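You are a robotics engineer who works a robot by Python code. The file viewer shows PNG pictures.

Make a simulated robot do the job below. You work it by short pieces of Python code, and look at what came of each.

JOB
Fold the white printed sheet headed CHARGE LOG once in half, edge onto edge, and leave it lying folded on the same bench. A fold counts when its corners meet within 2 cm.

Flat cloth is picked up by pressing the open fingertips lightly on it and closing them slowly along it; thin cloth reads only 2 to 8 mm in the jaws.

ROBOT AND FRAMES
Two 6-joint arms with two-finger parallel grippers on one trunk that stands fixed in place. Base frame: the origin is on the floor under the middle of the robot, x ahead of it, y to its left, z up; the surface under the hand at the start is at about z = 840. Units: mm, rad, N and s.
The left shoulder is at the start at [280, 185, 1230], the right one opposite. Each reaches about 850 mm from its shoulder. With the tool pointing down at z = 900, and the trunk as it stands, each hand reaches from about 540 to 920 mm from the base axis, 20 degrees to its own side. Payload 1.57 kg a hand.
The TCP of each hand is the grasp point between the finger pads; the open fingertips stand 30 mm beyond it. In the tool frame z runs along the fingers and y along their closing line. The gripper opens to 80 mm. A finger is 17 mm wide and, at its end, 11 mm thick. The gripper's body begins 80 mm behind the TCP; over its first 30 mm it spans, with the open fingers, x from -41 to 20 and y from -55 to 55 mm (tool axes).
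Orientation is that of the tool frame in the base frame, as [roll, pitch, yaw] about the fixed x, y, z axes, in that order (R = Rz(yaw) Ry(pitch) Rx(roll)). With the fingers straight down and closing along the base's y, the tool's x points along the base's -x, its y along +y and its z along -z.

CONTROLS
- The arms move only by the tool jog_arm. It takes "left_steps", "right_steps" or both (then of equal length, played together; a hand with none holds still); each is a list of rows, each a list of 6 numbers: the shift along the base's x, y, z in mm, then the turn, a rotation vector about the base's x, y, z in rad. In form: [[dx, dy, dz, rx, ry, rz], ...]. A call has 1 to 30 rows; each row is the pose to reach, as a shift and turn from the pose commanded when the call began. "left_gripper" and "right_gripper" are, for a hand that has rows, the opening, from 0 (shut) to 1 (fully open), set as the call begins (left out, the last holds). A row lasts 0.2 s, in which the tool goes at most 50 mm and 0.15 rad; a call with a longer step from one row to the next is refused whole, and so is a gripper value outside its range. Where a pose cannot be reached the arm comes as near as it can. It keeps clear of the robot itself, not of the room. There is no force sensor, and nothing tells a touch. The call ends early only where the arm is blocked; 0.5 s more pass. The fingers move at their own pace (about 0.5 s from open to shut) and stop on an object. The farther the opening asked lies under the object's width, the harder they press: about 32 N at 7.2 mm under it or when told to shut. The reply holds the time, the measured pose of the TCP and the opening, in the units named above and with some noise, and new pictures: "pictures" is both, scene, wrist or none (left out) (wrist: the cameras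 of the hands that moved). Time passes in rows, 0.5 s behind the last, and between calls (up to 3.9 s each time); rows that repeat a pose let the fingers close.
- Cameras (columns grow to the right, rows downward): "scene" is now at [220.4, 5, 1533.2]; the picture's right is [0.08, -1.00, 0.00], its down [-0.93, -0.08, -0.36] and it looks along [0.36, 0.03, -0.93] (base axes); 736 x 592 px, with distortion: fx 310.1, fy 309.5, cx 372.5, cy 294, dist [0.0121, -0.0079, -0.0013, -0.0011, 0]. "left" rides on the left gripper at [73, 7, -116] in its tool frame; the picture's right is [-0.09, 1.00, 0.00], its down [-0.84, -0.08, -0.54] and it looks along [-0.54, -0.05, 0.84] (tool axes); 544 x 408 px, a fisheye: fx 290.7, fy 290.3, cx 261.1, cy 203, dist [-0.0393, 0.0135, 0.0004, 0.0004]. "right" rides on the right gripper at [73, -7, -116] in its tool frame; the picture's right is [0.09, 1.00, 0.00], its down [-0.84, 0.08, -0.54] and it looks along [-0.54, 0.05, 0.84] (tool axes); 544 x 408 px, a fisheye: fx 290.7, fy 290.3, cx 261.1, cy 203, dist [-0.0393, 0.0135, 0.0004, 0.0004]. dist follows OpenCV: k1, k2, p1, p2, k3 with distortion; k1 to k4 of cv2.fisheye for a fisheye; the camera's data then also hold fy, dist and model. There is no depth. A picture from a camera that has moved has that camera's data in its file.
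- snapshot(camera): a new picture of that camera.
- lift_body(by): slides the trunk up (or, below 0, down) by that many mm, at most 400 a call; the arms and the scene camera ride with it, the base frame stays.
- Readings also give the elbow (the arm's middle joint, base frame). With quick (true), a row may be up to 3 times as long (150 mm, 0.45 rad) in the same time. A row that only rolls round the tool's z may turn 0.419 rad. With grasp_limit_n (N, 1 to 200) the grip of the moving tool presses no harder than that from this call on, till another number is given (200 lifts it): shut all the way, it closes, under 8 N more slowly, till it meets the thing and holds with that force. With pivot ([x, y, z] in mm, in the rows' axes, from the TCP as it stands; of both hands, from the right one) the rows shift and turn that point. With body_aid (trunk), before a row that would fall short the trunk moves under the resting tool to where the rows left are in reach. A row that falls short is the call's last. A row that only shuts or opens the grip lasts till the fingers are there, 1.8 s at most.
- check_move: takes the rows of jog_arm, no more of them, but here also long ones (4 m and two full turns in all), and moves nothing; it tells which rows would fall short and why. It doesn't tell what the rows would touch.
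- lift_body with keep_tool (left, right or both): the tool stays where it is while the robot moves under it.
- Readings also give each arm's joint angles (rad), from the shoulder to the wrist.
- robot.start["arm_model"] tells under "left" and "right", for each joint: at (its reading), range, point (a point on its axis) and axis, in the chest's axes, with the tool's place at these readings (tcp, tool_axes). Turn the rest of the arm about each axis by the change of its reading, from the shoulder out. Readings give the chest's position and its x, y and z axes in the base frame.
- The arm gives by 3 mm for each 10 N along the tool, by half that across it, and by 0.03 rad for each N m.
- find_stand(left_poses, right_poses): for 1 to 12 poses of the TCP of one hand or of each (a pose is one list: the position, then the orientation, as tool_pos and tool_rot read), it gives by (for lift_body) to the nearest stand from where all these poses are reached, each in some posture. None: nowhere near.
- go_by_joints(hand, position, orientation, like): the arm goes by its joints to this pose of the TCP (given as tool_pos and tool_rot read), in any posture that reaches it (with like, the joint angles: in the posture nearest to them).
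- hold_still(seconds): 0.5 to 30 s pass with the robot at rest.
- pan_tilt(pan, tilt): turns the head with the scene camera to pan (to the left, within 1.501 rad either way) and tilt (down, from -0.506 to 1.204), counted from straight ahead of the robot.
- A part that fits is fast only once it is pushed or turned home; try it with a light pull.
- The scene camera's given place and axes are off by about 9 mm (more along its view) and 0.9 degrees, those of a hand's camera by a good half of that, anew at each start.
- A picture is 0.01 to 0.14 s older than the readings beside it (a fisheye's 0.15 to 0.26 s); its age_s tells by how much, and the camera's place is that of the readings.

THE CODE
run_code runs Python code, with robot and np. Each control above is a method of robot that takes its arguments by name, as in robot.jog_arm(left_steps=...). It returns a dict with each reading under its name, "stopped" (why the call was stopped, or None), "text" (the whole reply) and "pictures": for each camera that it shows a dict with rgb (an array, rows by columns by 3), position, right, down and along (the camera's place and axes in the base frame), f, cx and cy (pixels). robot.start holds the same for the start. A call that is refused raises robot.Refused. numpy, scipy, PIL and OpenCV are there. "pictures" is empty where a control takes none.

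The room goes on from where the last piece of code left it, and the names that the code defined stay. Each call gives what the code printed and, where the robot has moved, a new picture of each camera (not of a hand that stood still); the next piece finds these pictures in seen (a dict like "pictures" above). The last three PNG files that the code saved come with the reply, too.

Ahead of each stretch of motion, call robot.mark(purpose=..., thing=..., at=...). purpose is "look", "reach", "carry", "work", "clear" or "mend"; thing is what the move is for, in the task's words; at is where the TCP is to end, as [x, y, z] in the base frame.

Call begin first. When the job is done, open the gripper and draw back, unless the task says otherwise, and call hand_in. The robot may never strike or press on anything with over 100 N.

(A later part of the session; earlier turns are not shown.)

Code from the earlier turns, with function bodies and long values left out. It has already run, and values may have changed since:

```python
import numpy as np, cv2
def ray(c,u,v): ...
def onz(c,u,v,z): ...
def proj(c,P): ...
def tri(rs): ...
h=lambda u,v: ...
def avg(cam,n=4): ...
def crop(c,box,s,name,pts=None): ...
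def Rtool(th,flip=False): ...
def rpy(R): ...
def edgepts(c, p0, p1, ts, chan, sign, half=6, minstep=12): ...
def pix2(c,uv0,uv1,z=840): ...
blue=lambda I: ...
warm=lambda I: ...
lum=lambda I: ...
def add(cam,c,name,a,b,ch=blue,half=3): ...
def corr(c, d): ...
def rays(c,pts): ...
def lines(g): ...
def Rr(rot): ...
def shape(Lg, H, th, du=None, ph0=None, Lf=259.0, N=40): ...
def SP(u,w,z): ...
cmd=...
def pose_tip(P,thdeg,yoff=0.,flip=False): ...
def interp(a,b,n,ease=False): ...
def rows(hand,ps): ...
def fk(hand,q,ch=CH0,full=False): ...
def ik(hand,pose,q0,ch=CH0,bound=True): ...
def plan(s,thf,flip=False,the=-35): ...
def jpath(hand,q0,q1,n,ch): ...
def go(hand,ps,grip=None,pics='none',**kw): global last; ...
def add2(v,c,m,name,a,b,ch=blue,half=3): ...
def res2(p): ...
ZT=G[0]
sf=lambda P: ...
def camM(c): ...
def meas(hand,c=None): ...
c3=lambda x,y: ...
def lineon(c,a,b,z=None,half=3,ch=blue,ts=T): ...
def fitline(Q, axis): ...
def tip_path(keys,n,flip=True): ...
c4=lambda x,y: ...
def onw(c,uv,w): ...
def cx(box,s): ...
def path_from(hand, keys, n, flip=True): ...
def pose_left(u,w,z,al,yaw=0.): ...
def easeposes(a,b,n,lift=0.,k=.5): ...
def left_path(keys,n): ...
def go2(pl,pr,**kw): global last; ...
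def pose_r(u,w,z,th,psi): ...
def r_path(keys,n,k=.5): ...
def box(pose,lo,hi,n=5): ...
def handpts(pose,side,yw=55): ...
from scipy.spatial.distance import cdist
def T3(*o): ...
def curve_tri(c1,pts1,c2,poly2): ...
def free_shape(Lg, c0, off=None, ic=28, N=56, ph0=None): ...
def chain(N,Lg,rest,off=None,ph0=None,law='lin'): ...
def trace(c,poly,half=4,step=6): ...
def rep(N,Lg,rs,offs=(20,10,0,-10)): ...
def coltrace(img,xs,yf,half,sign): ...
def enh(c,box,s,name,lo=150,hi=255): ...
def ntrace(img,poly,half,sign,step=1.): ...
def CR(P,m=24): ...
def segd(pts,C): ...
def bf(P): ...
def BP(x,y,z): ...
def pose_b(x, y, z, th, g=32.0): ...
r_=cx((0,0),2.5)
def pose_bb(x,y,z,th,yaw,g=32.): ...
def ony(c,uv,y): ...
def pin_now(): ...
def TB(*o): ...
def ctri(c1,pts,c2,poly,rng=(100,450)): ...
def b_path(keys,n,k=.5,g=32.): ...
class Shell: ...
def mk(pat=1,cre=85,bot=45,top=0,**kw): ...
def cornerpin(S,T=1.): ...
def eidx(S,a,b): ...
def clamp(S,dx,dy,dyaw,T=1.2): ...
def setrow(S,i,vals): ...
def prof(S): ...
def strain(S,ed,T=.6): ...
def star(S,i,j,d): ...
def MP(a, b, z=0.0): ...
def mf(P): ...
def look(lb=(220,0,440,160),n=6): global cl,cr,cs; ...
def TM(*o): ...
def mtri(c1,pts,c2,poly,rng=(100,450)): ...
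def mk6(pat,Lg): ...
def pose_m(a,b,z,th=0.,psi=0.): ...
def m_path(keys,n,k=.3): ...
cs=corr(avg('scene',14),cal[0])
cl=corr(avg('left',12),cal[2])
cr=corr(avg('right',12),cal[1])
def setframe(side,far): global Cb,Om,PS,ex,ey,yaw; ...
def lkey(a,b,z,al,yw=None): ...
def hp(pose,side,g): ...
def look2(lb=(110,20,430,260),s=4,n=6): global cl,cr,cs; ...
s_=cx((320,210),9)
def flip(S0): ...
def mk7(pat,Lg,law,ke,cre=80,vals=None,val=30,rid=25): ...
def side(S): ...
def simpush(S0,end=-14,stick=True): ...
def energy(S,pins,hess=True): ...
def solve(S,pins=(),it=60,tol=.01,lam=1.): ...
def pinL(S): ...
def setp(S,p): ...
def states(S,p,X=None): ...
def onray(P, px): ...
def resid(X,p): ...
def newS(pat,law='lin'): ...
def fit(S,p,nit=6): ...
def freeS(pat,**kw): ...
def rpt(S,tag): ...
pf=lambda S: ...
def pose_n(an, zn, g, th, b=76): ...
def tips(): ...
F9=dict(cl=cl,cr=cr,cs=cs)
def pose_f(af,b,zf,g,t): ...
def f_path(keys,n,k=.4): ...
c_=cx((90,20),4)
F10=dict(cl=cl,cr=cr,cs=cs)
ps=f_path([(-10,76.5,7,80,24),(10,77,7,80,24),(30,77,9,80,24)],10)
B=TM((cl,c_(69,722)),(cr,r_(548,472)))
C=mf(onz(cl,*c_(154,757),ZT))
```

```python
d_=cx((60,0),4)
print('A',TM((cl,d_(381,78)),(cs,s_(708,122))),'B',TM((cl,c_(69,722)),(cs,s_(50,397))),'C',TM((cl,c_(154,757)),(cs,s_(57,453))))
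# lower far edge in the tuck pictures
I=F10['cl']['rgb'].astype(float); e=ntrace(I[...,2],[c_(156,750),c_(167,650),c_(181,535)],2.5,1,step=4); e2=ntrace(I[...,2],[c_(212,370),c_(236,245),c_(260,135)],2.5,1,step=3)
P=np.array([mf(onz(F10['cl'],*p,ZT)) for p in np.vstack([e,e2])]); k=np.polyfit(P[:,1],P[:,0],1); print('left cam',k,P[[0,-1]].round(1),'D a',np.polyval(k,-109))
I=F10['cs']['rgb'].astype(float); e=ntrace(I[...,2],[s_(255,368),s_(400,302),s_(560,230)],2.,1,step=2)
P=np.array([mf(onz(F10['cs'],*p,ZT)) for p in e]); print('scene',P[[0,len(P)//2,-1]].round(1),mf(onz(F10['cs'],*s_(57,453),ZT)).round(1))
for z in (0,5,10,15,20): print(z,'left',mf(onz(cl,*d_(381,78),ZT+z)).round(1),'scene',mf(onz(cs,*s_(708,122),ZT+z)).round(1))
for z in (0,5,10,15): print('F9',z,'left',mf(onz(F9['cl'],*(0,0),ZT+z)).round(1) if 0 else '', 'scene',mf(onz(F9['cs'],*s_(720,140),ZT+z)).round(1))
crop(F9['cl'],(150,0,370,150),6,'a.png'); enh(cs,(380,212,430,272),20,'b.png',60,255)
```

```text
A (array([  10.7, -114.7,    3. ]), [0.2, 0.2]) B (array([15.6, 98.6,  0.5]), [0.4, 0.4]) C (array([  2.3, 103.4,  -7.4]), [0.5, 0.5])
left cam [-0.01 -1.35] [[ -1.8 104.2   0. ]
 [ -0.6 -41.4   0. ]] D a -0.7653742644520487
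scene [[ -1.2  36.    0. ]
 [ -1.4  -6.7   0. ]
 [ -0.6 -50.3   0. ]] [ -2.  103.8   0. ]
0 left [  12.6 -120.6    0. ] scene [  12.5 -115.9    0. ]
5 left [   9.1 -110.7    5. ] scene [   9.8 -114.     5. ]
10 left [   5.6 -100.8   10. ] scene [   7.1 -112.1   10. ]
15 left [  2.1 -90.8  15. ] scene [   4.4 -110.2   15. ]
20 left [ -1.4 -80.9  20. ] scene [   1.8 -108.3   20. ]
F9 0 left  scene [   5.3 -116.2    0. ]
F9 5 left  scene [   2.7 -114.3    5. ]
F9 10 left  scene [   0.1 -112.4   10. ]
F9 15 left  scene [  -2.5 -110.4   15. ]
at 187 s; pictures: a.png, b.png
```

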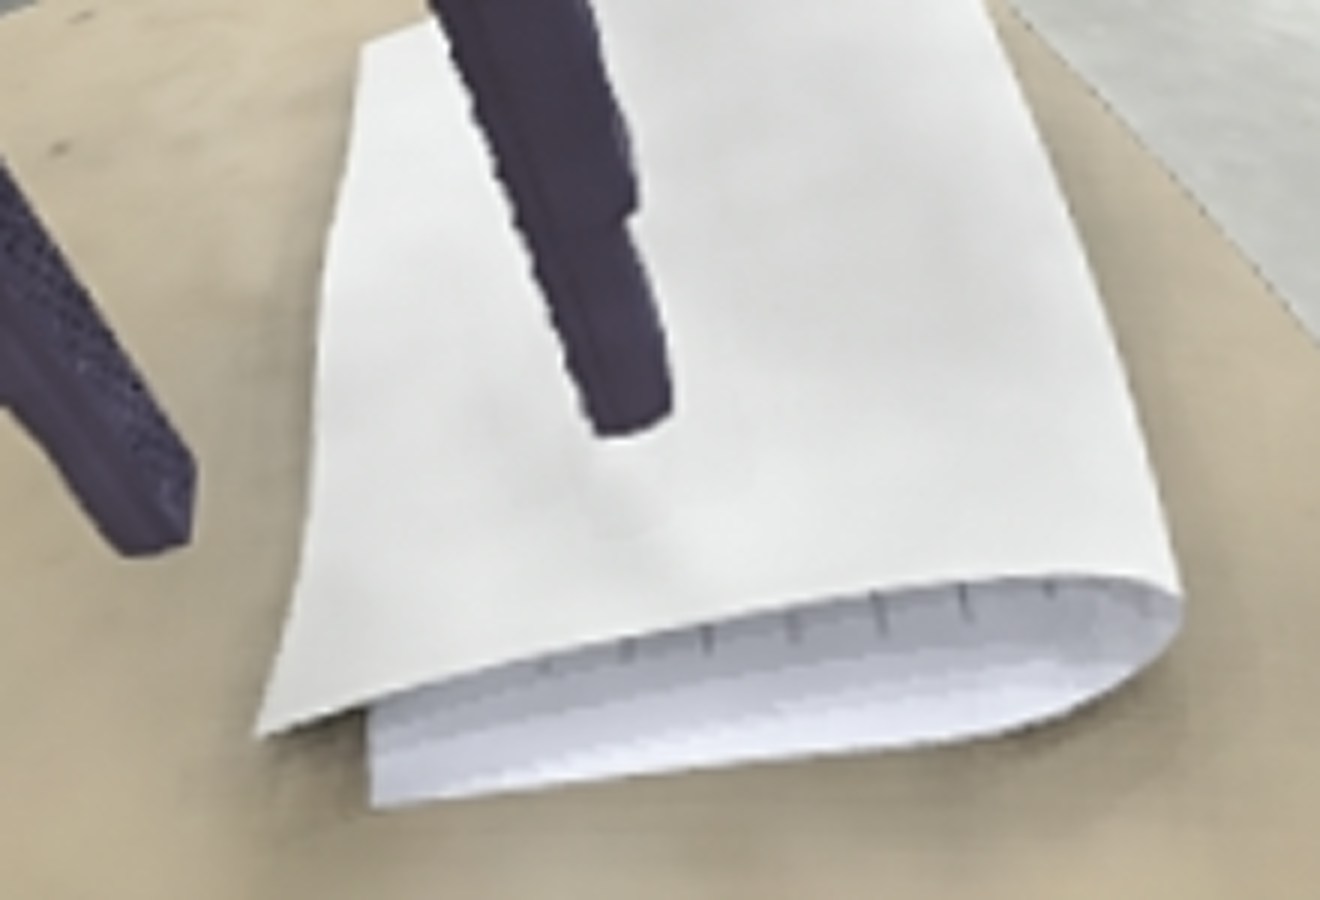

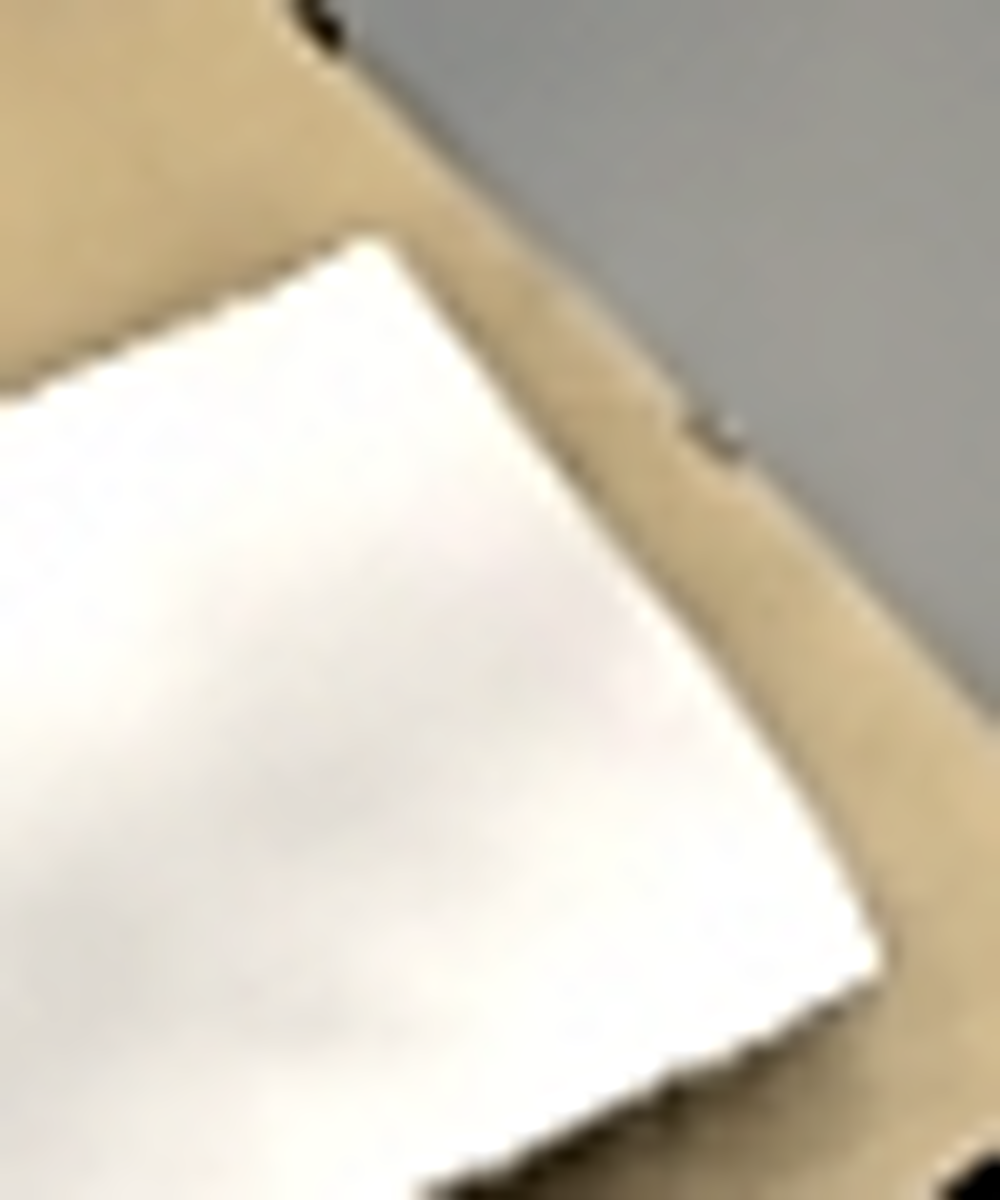

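```python
ps=f_path([(30,77,9,80,24),(22,68,6.3,80,24),(12,65,5.6,80,24),(-4,64.5,5.6,80,24),(-24,63,5.8,80,24)],13)
print(robot.check_move(right_steps=rows('right',ps))['text'][:100],min(cdist(hp(cmd['left'],'left',9),hp(p,'right',80)).min() for p in ps))
robot.mark(purpose='work',thing='CHARGE LOG sheet',at=[float(x) for x in pose_f(-48,61,8,22,24)[0]])
go('right',ps); print(tips())
look2((90,20,410,260),4)
```

```text
every row is in reach 20.447859845835858
stopped None t 189.8 pos [558.8  93.4 890.1] err [ 0.64  0.4  -0.26] roterr [ 9.92 -4.89  1.  ] open 79.9 q [-0.74  1.23  0.    1.46  0.11  0.86 -1.46]
[[-96.2, 63.0, 37.6], [-22.9, 63.3, 5.8]]
tip R [-59.5  63.2  21.7] tip L [-85.9  99.5  -0.1]
at 190 s; pictures: scene, right, r.png, l.png, s.png
```

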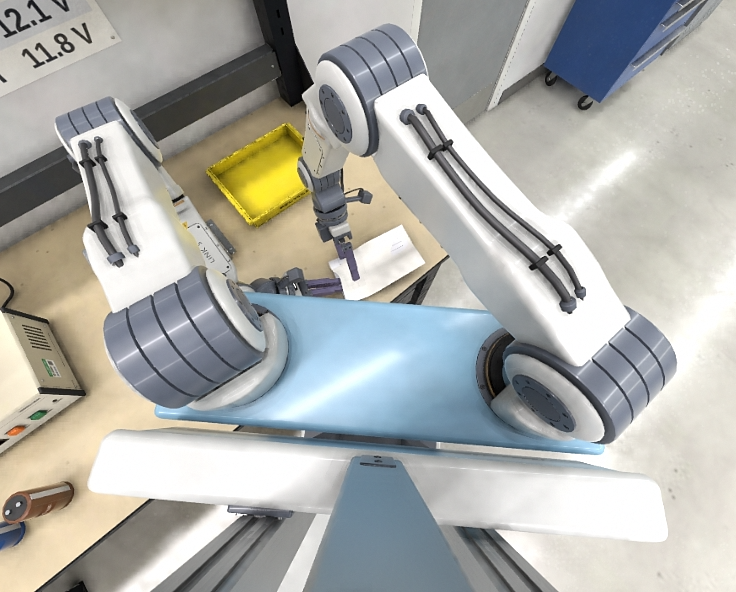

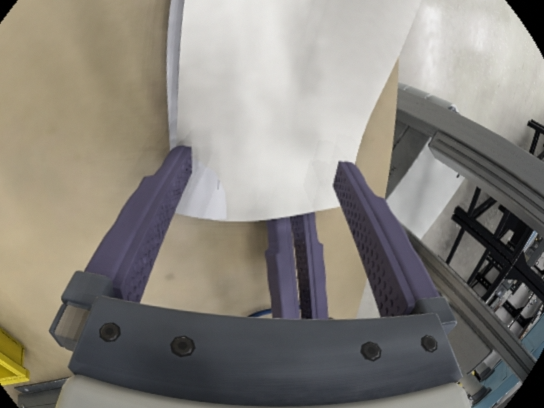

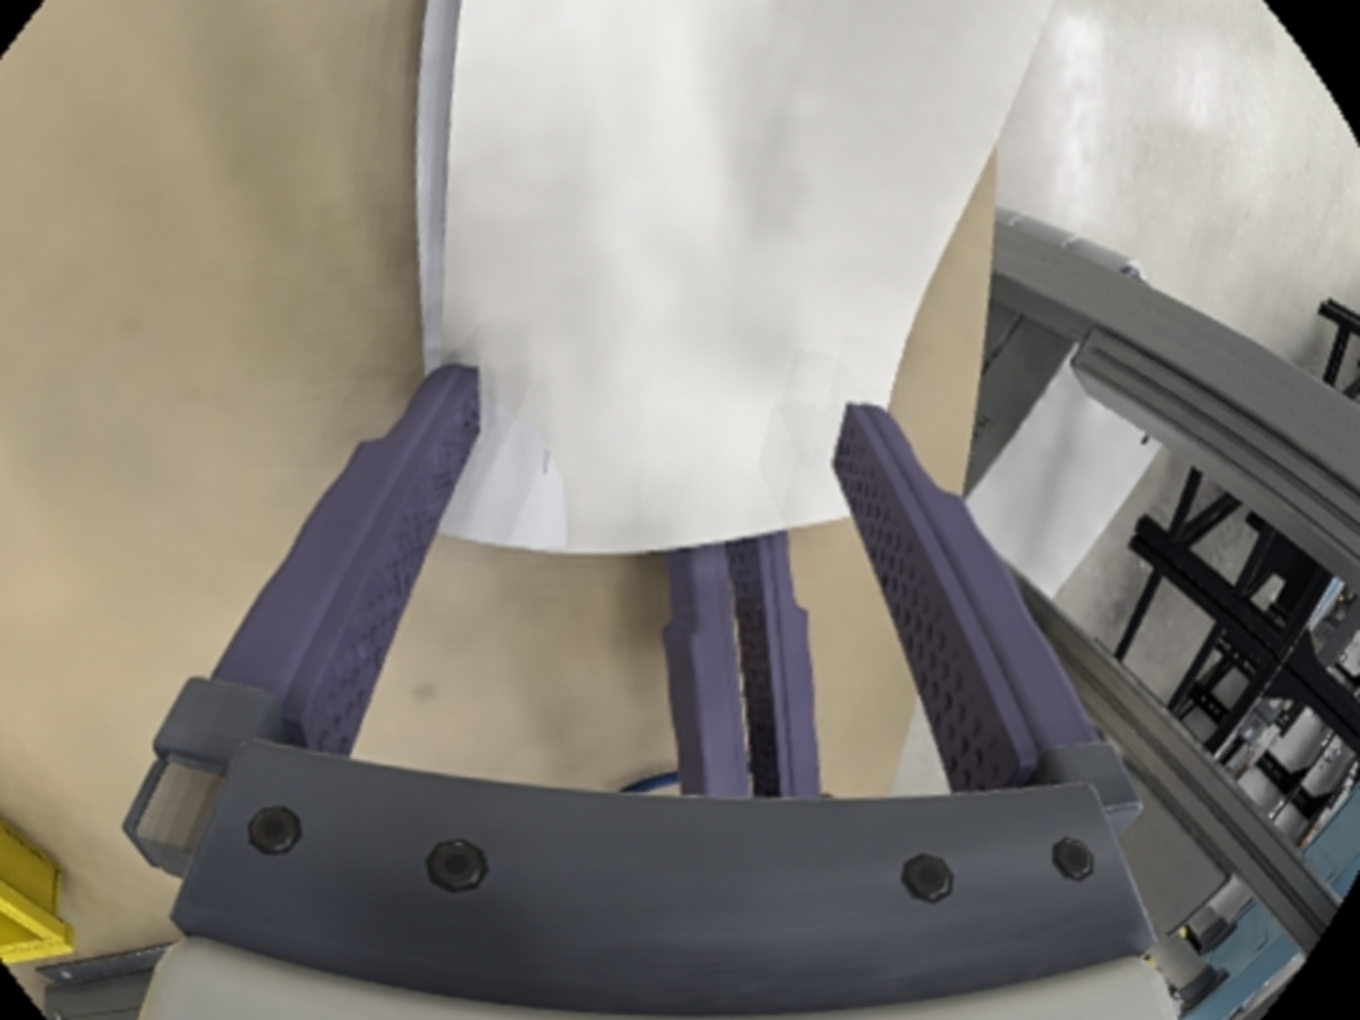

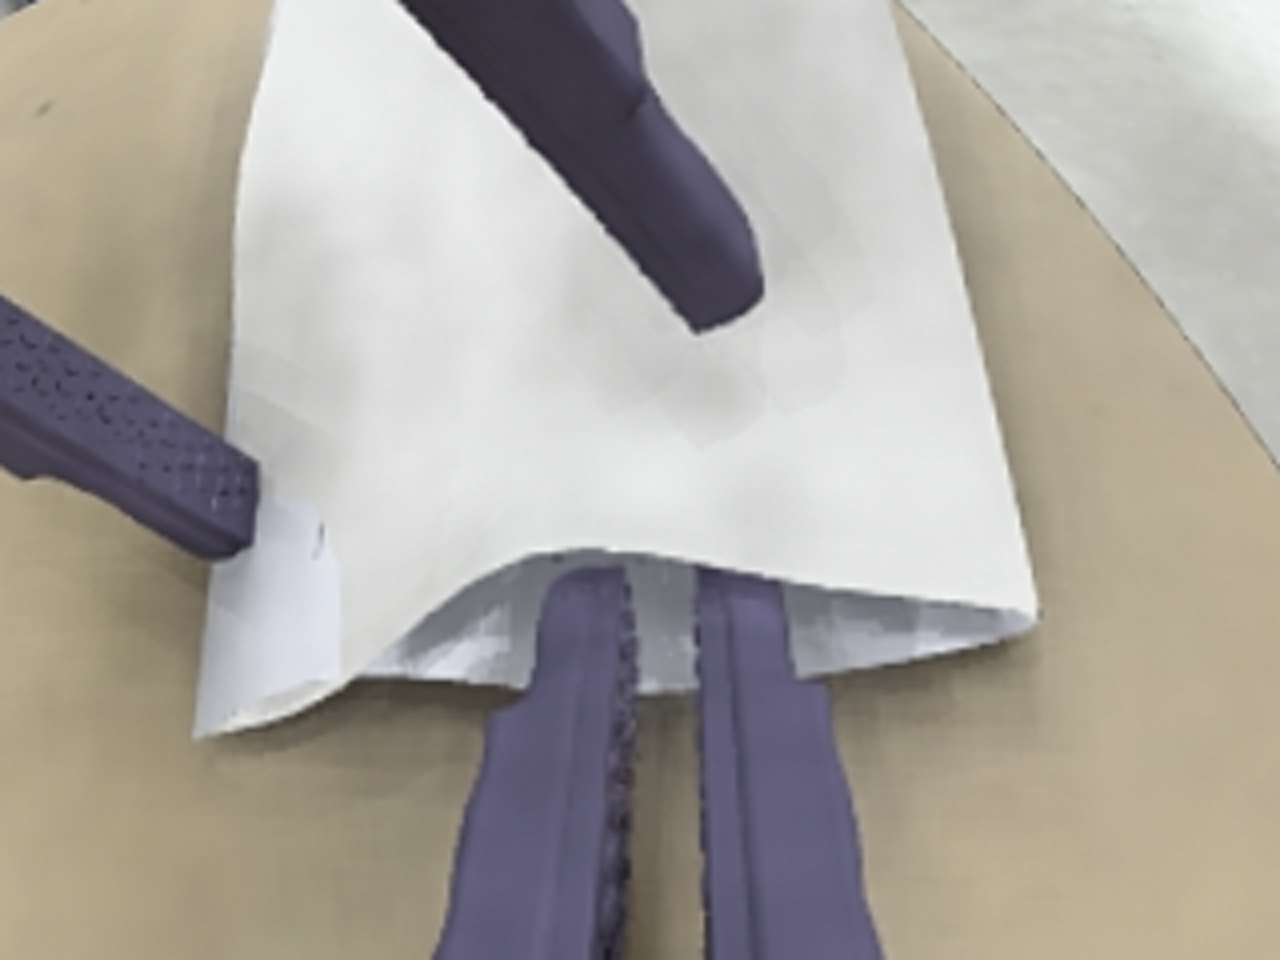

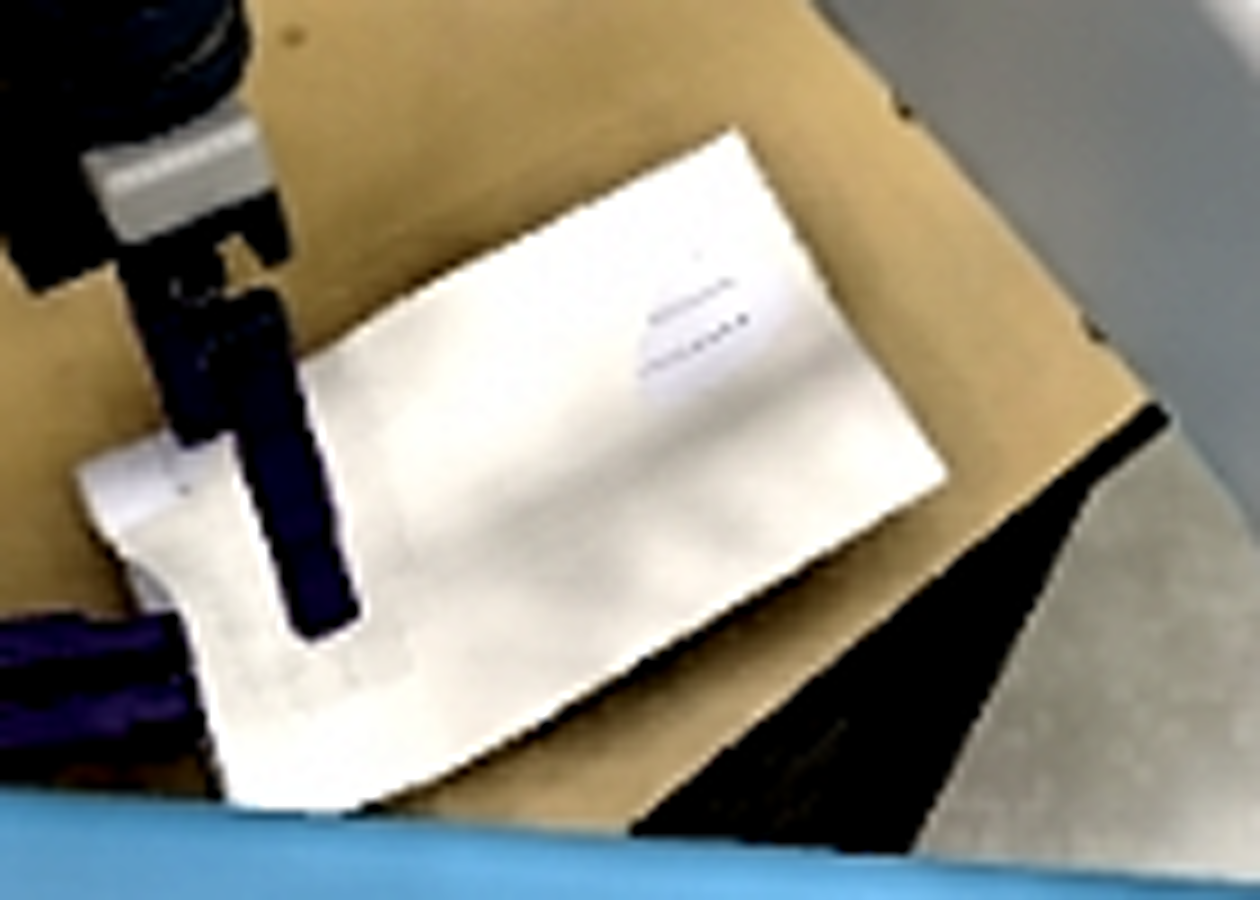

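```python
F12=dict(cl=cl,cr=cr,cs=cs)
ps=f_path([(-24,63,5.8,80,24),(-12,64,6.2,80,24),(5,65,7.5,80,24),(28,72,10,80,24)],14)
robot.mark(purpose='mend',thing='CHARGE LOG sheet',at=[float(x) for x in ps[-1][0]])
go('right',ps); print(tips())
look2((90,20,410,260),4)
```

```text
stopped None t 192.9 pos [598.1 127.1 893.6] err [-0.08 -0.31 -0.96] roterr [5.46 0.61 3.02] open 79.6 q [-0.74  1.34  0.    1.15  0.09  1.06 -1.44]
[[-45.1, 71.7, 41.4], [27.7, 72.1, 9.2]]
tip R [-8.7 71.9 25.3] tip L [-85.8  99.4  -0.1]
at 193 s; pictures: scene, right, r.png, l.png, s.png
```

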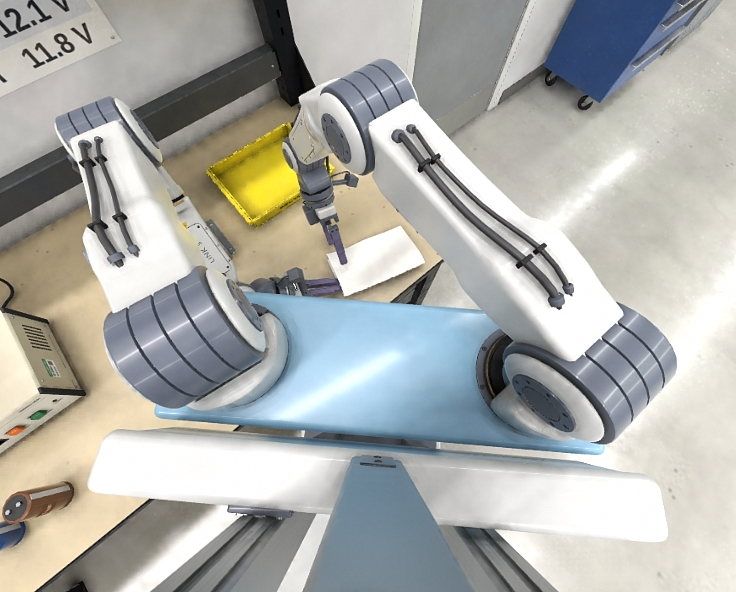

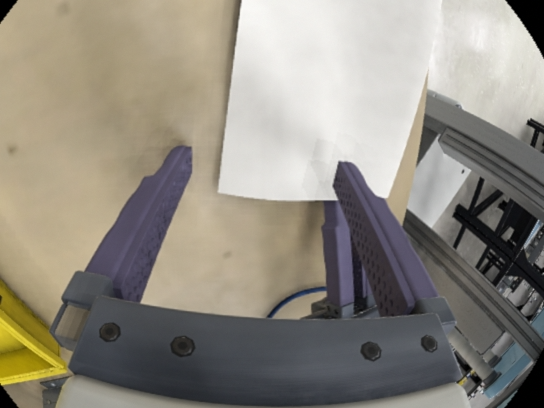

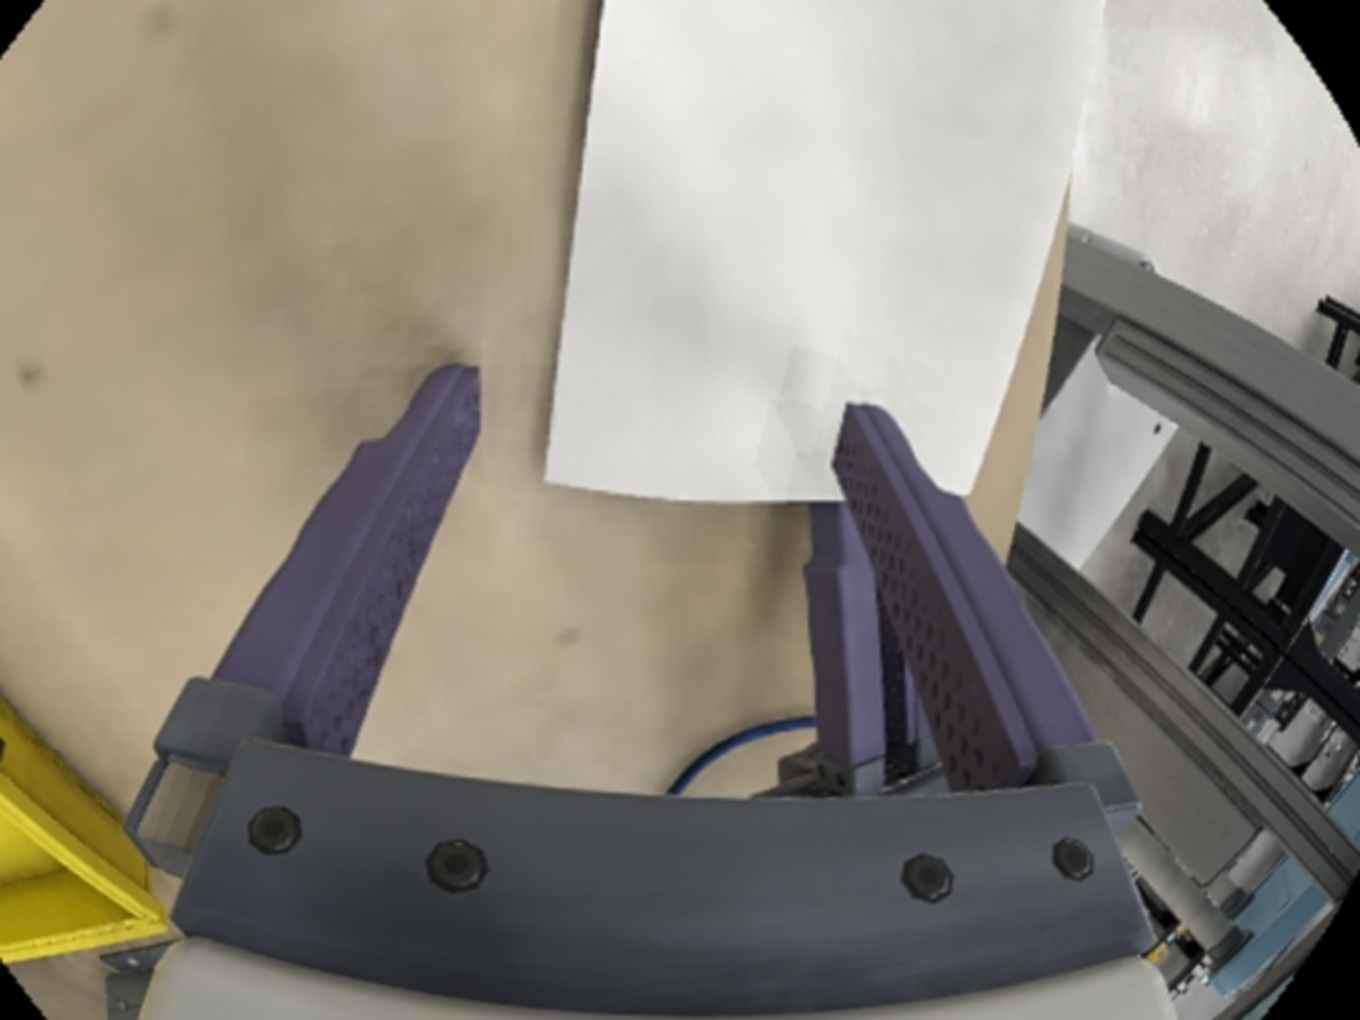

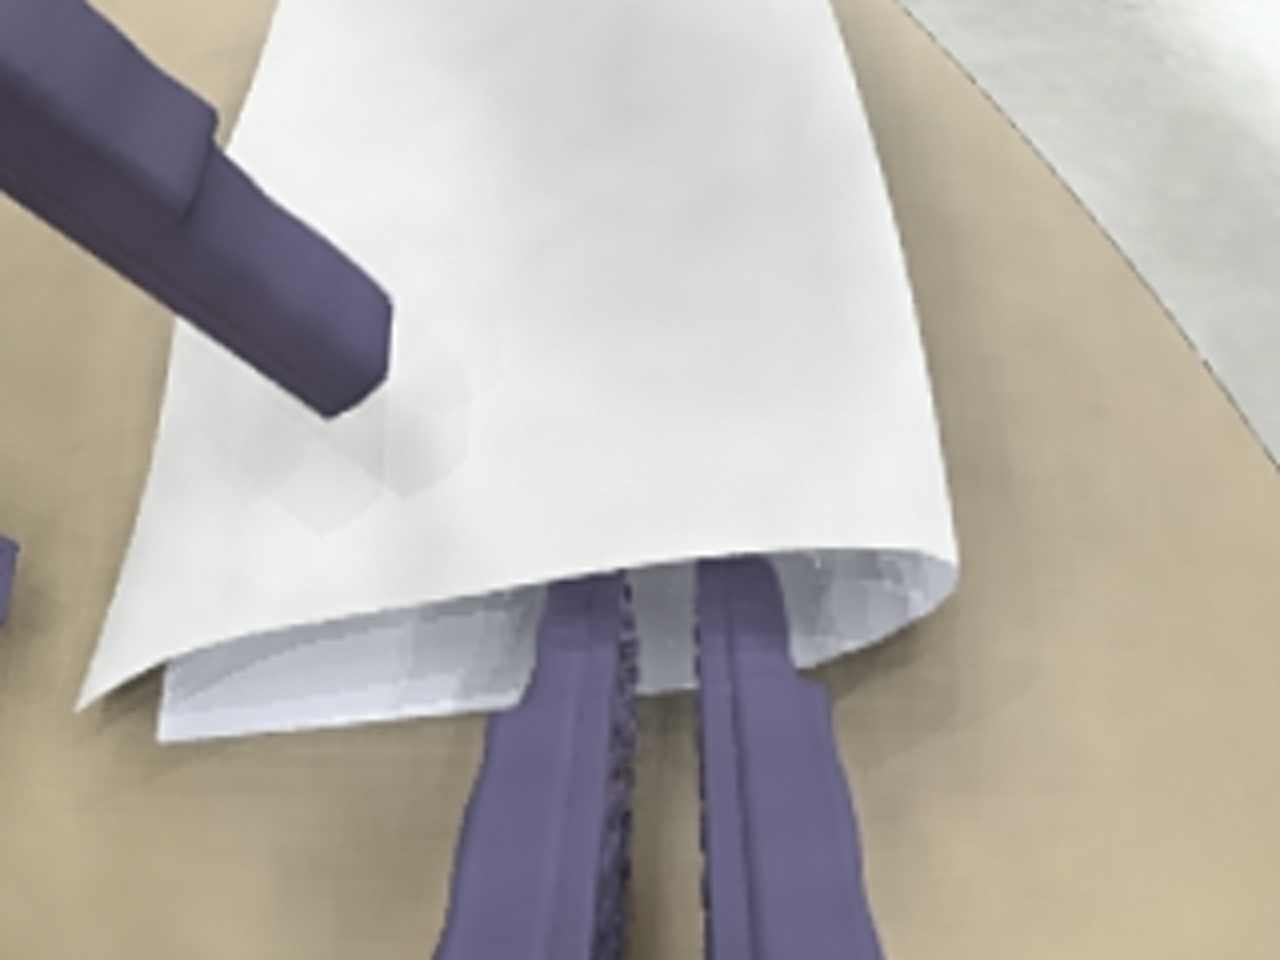

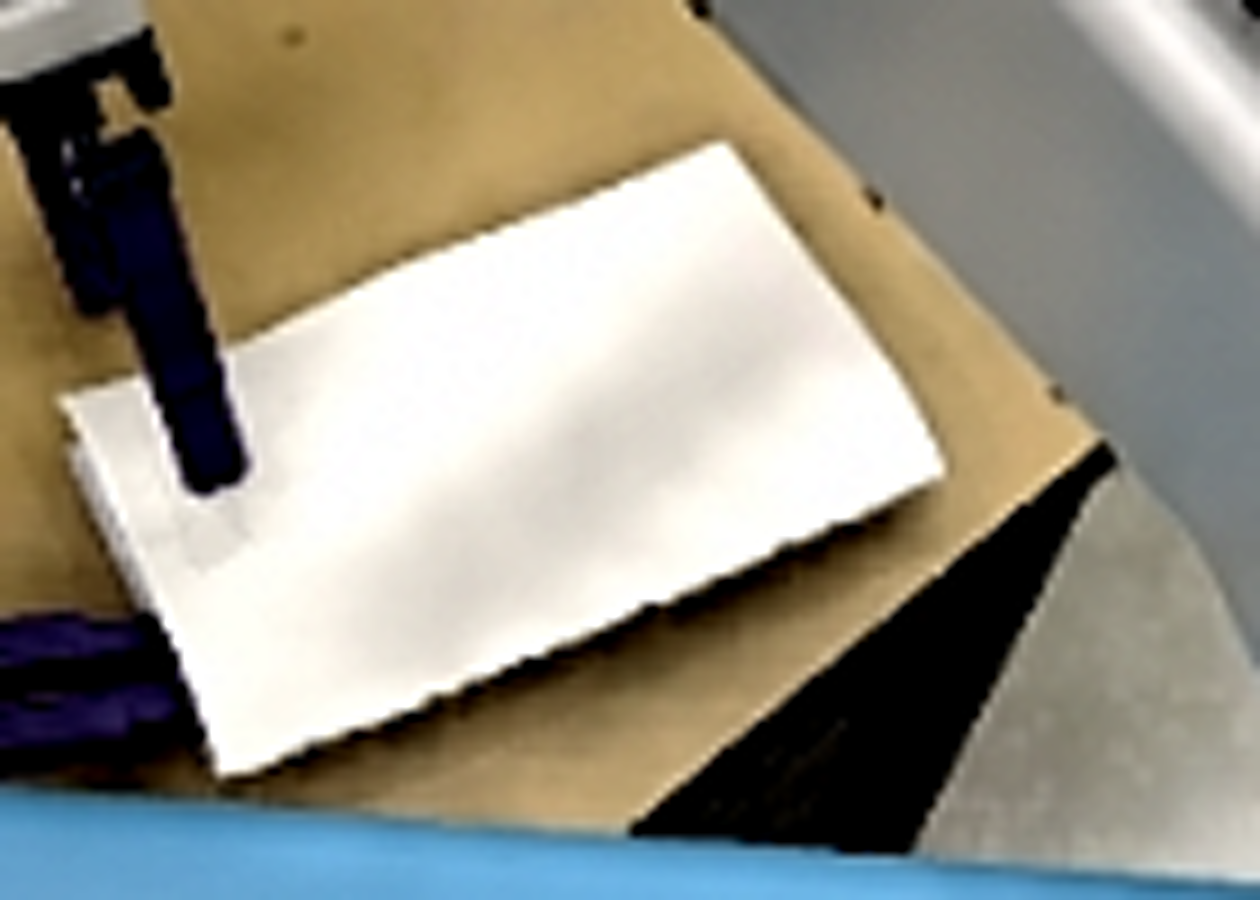

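```python
B=TM((cl,c_(74,716)),(cr,r_(544,482))); C=mf(onz(cl,*c_(157,744),ZT)); print('B',B,'C',C.round(1),(B[0]-C).round(1),np.linalg.norm(B[0]-C),'edge',mf(onz(cl,*c_(500,708),ZT)).round(1))
I=cl['rgb'].astype(float); e=ntrace(I[...,2],[c_(76,712),c_(110,610),c_(145,480),c_(172,330)],2.5,1,step=4)
I=cr['rgb'].astype(float); e2=ntrace(I[...,2],[r_(544,482),r_(557,350),r_(577,180),r_(603,0)],2.5,1,step=4)
print(mtri(cl,e[::2],cr,np.vstack([r_(544,482),e2])))
```

```text
B (array([11.4, 99.7,  5.4]), [0.1, 0.1]) C [ -2.4 104.    0. ] [13.8 -4.3  5.4] 15.474293542646349 edge [-59.5 105.4   0. ]
[[11.3, 97.3, 5.1], [10.6, 91.6, 4.1], [9.8, 85.7, 3.3], [9.1, 79.7, 2.8], [8.5, 73.5, 2.0], [8.0, 67.0, 1.4], [7.4, 60.4, 1.0], [6.8, 53.7, 0.9], [6.4, 46.8, 0.9], [6.1, 39.6, 1.1], [6.0, 32.3, 1.8], [6.0, 25.0, 2.7]]
at 193 s; pictures: none, as the robot has not moved
```

```python
ps=f_path([(28,72,10,80,24),(21,82,6.2,80,22.5),(13,84,5.4,80,22.5),(4,84,5.7,80,22.5),(-5,83,7.3,80,24),(-22,79,7.3,80,24)],14)
print(robot.check_move(right_steps=rows('right',ps))['text'][:100],min(cdist(hp(cmd['left'],'left',9),hp(p,'right',80)).min() for p in ps))
robot.mark(purpose='work',thing='CHARGE LOG sheet',at=[float(x) for x in pose_f(-46,62,8,24,24)[0]])
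go('right',ps); print(tips())
look2((90,20,410,260),4)
```

```text
every row is in reach 14.767517244458514
stopped None t 196.0 pos [551.2 108.7 892. ] err [-0.47  0.94  0.14] roterr [3.41 4.04 1.03] open 79.9 q [-0.77  1.25  0.    1.42  0.12  0.89 -1.44]
[[-95.0, 80.1, 40.0], [-22.0, 80.3, 7.4]]
tip R [-58.5  80.2  23.7] tip L [-85.8  99.4  -0.1]
at 196 s; pictures: scene, right, r.png, l.png, s.png
```

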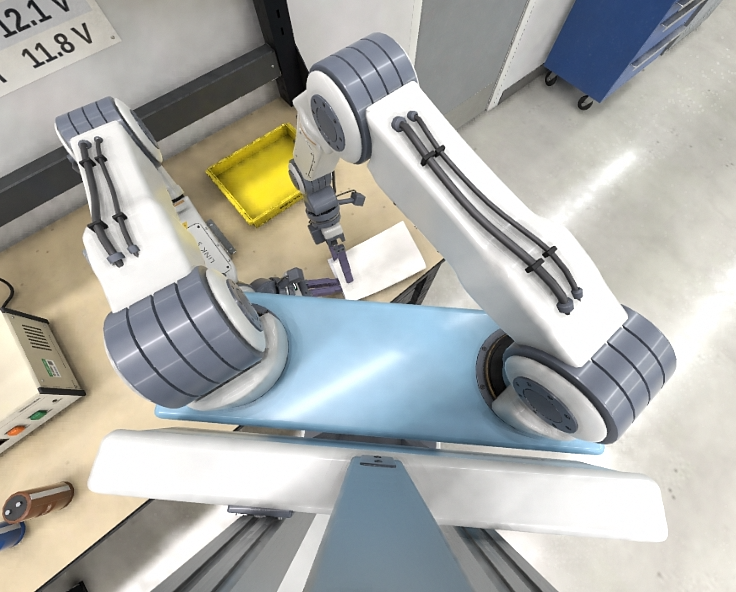

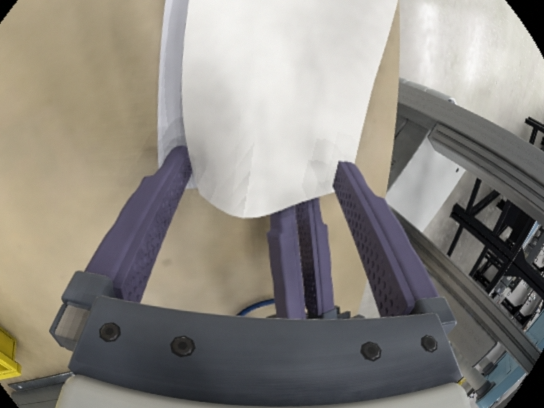

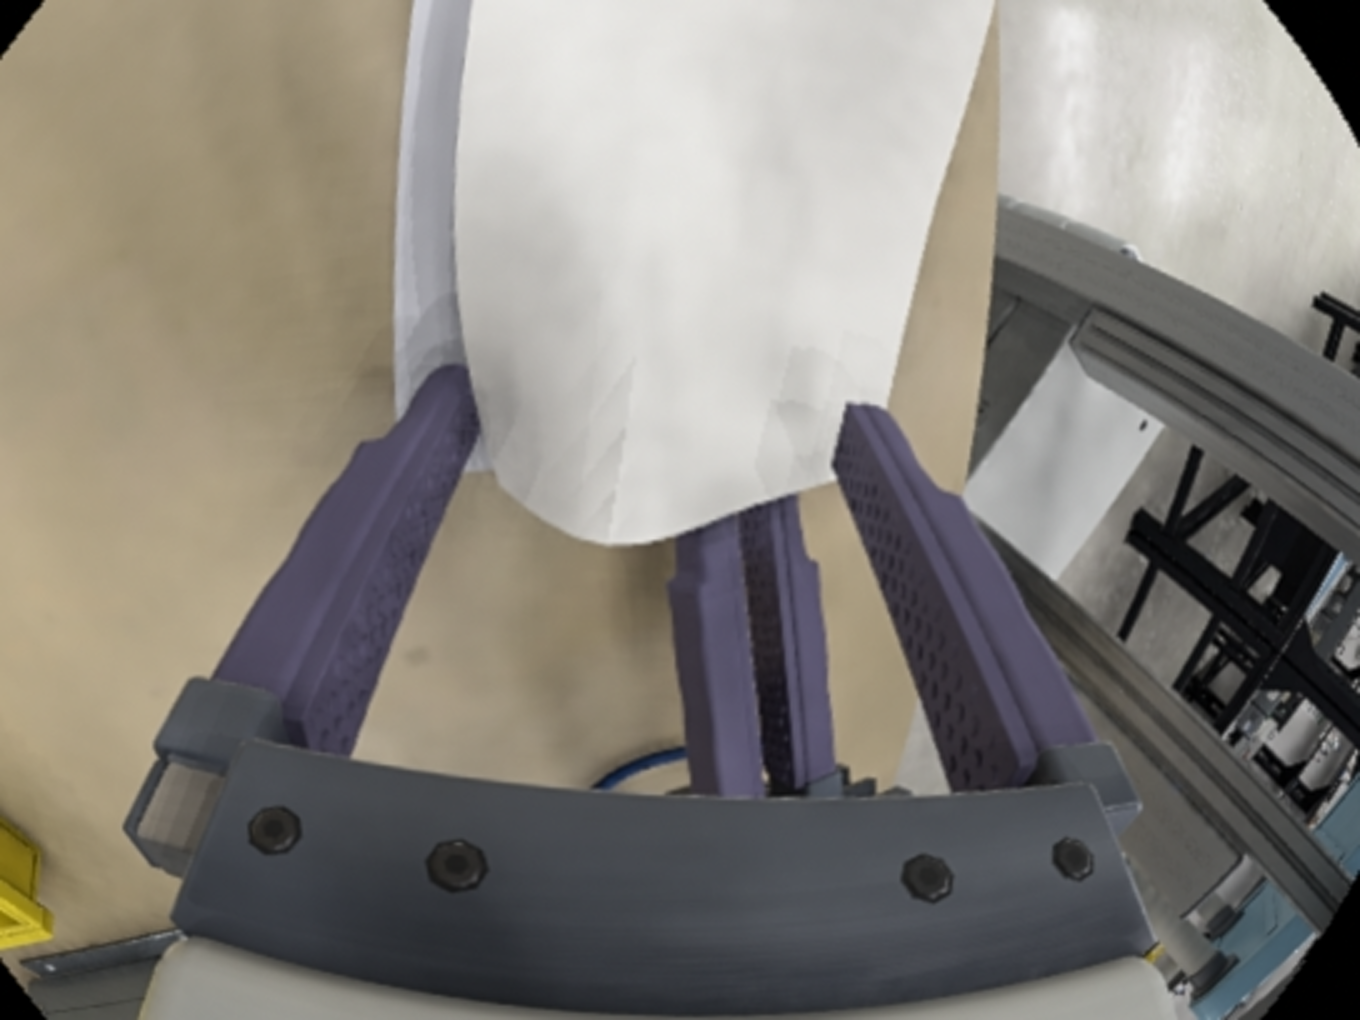

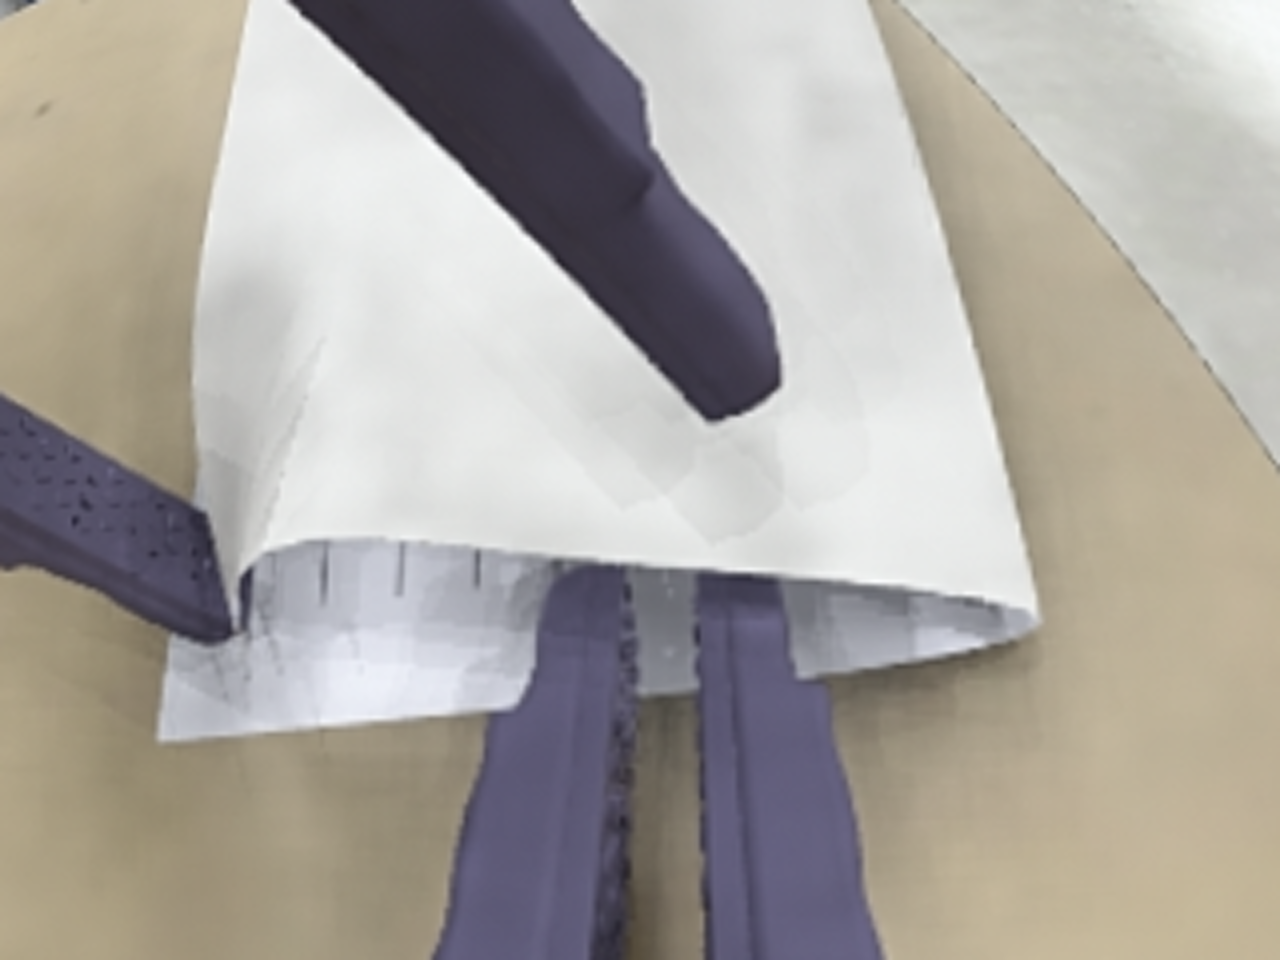

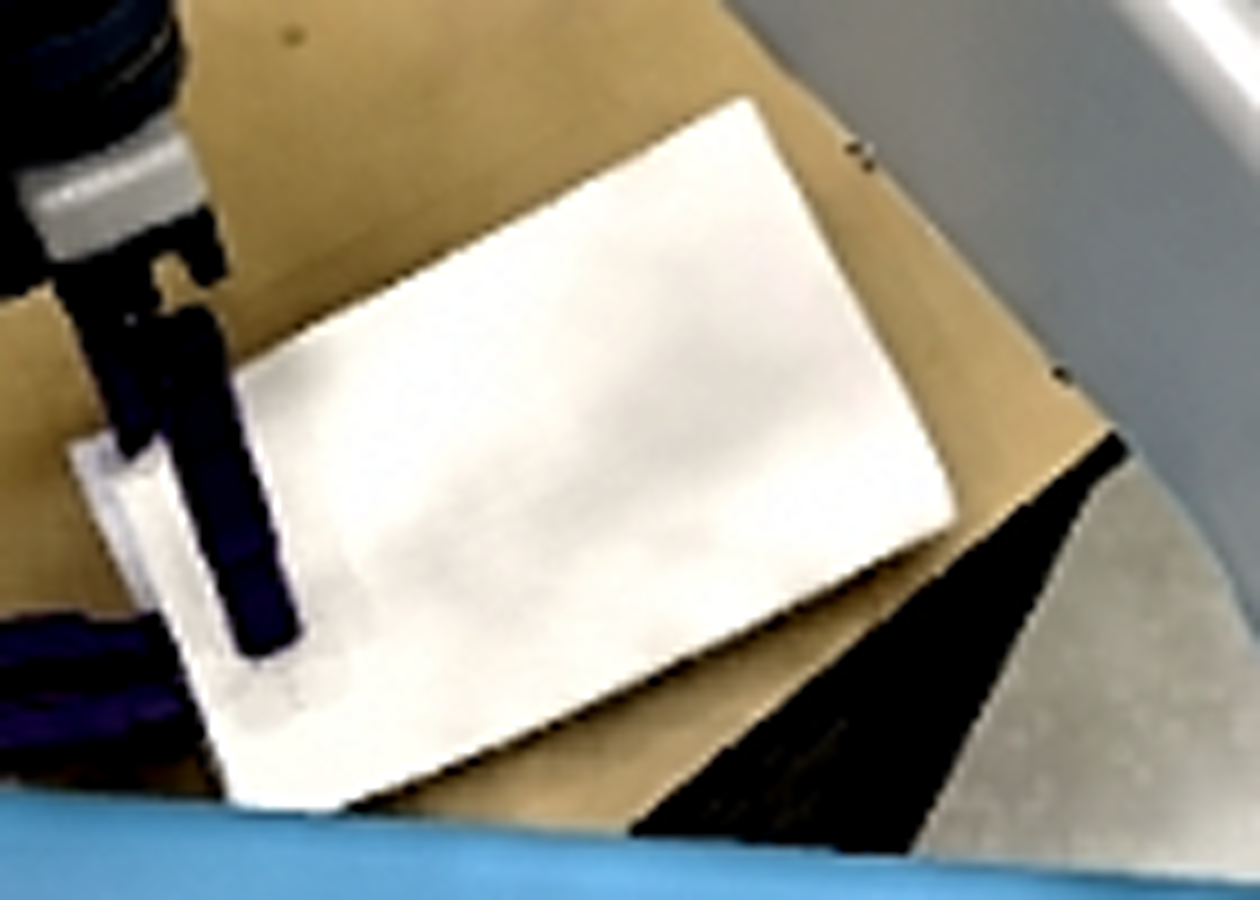

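```python
go('right',[pose_f(-28,76,7,72,24),pose_f(-33,72,7,64,24)],grip=64/80); print(tips())
go('right',[pose_f(-38,68,7,56,24),pose_f(-42,64,7,48,24)],grip=48/80); print(tips())
look2((90,20,410,260),4); crop(cr,(150,20,400,240),5,'r.png')
```

```text
stopped None t 197.0 pos [552.7 100.  887. ] err [ 0.61  0.14 -1.31] roterr [3.41 4.04 1.03] open 64.5 q [-0.76  1.25  0.    1.44  0.12  0.87 -1.45]
[[-91.1, 71.8, 31.9], [-32.2, 72.0, 5.6]]
stopped None t 197.9 pos [553.8  91.6 883.7] err [-0.94 -0.52 -1.36] roterr [3.41 4.04 1.03] open 46.4 q [-0.74  1.25  0.    1.45  0.11  0.85 -1.46]
[[-86.2, 64.1, 24.9], [-43.9, 64.2, 6.0]]
tip R [-65.   64.2  15.4] tip L [-85.8  99.5  -0.1]
at 199 s; pictures: scene, right, l.png, s.png, r.png
```

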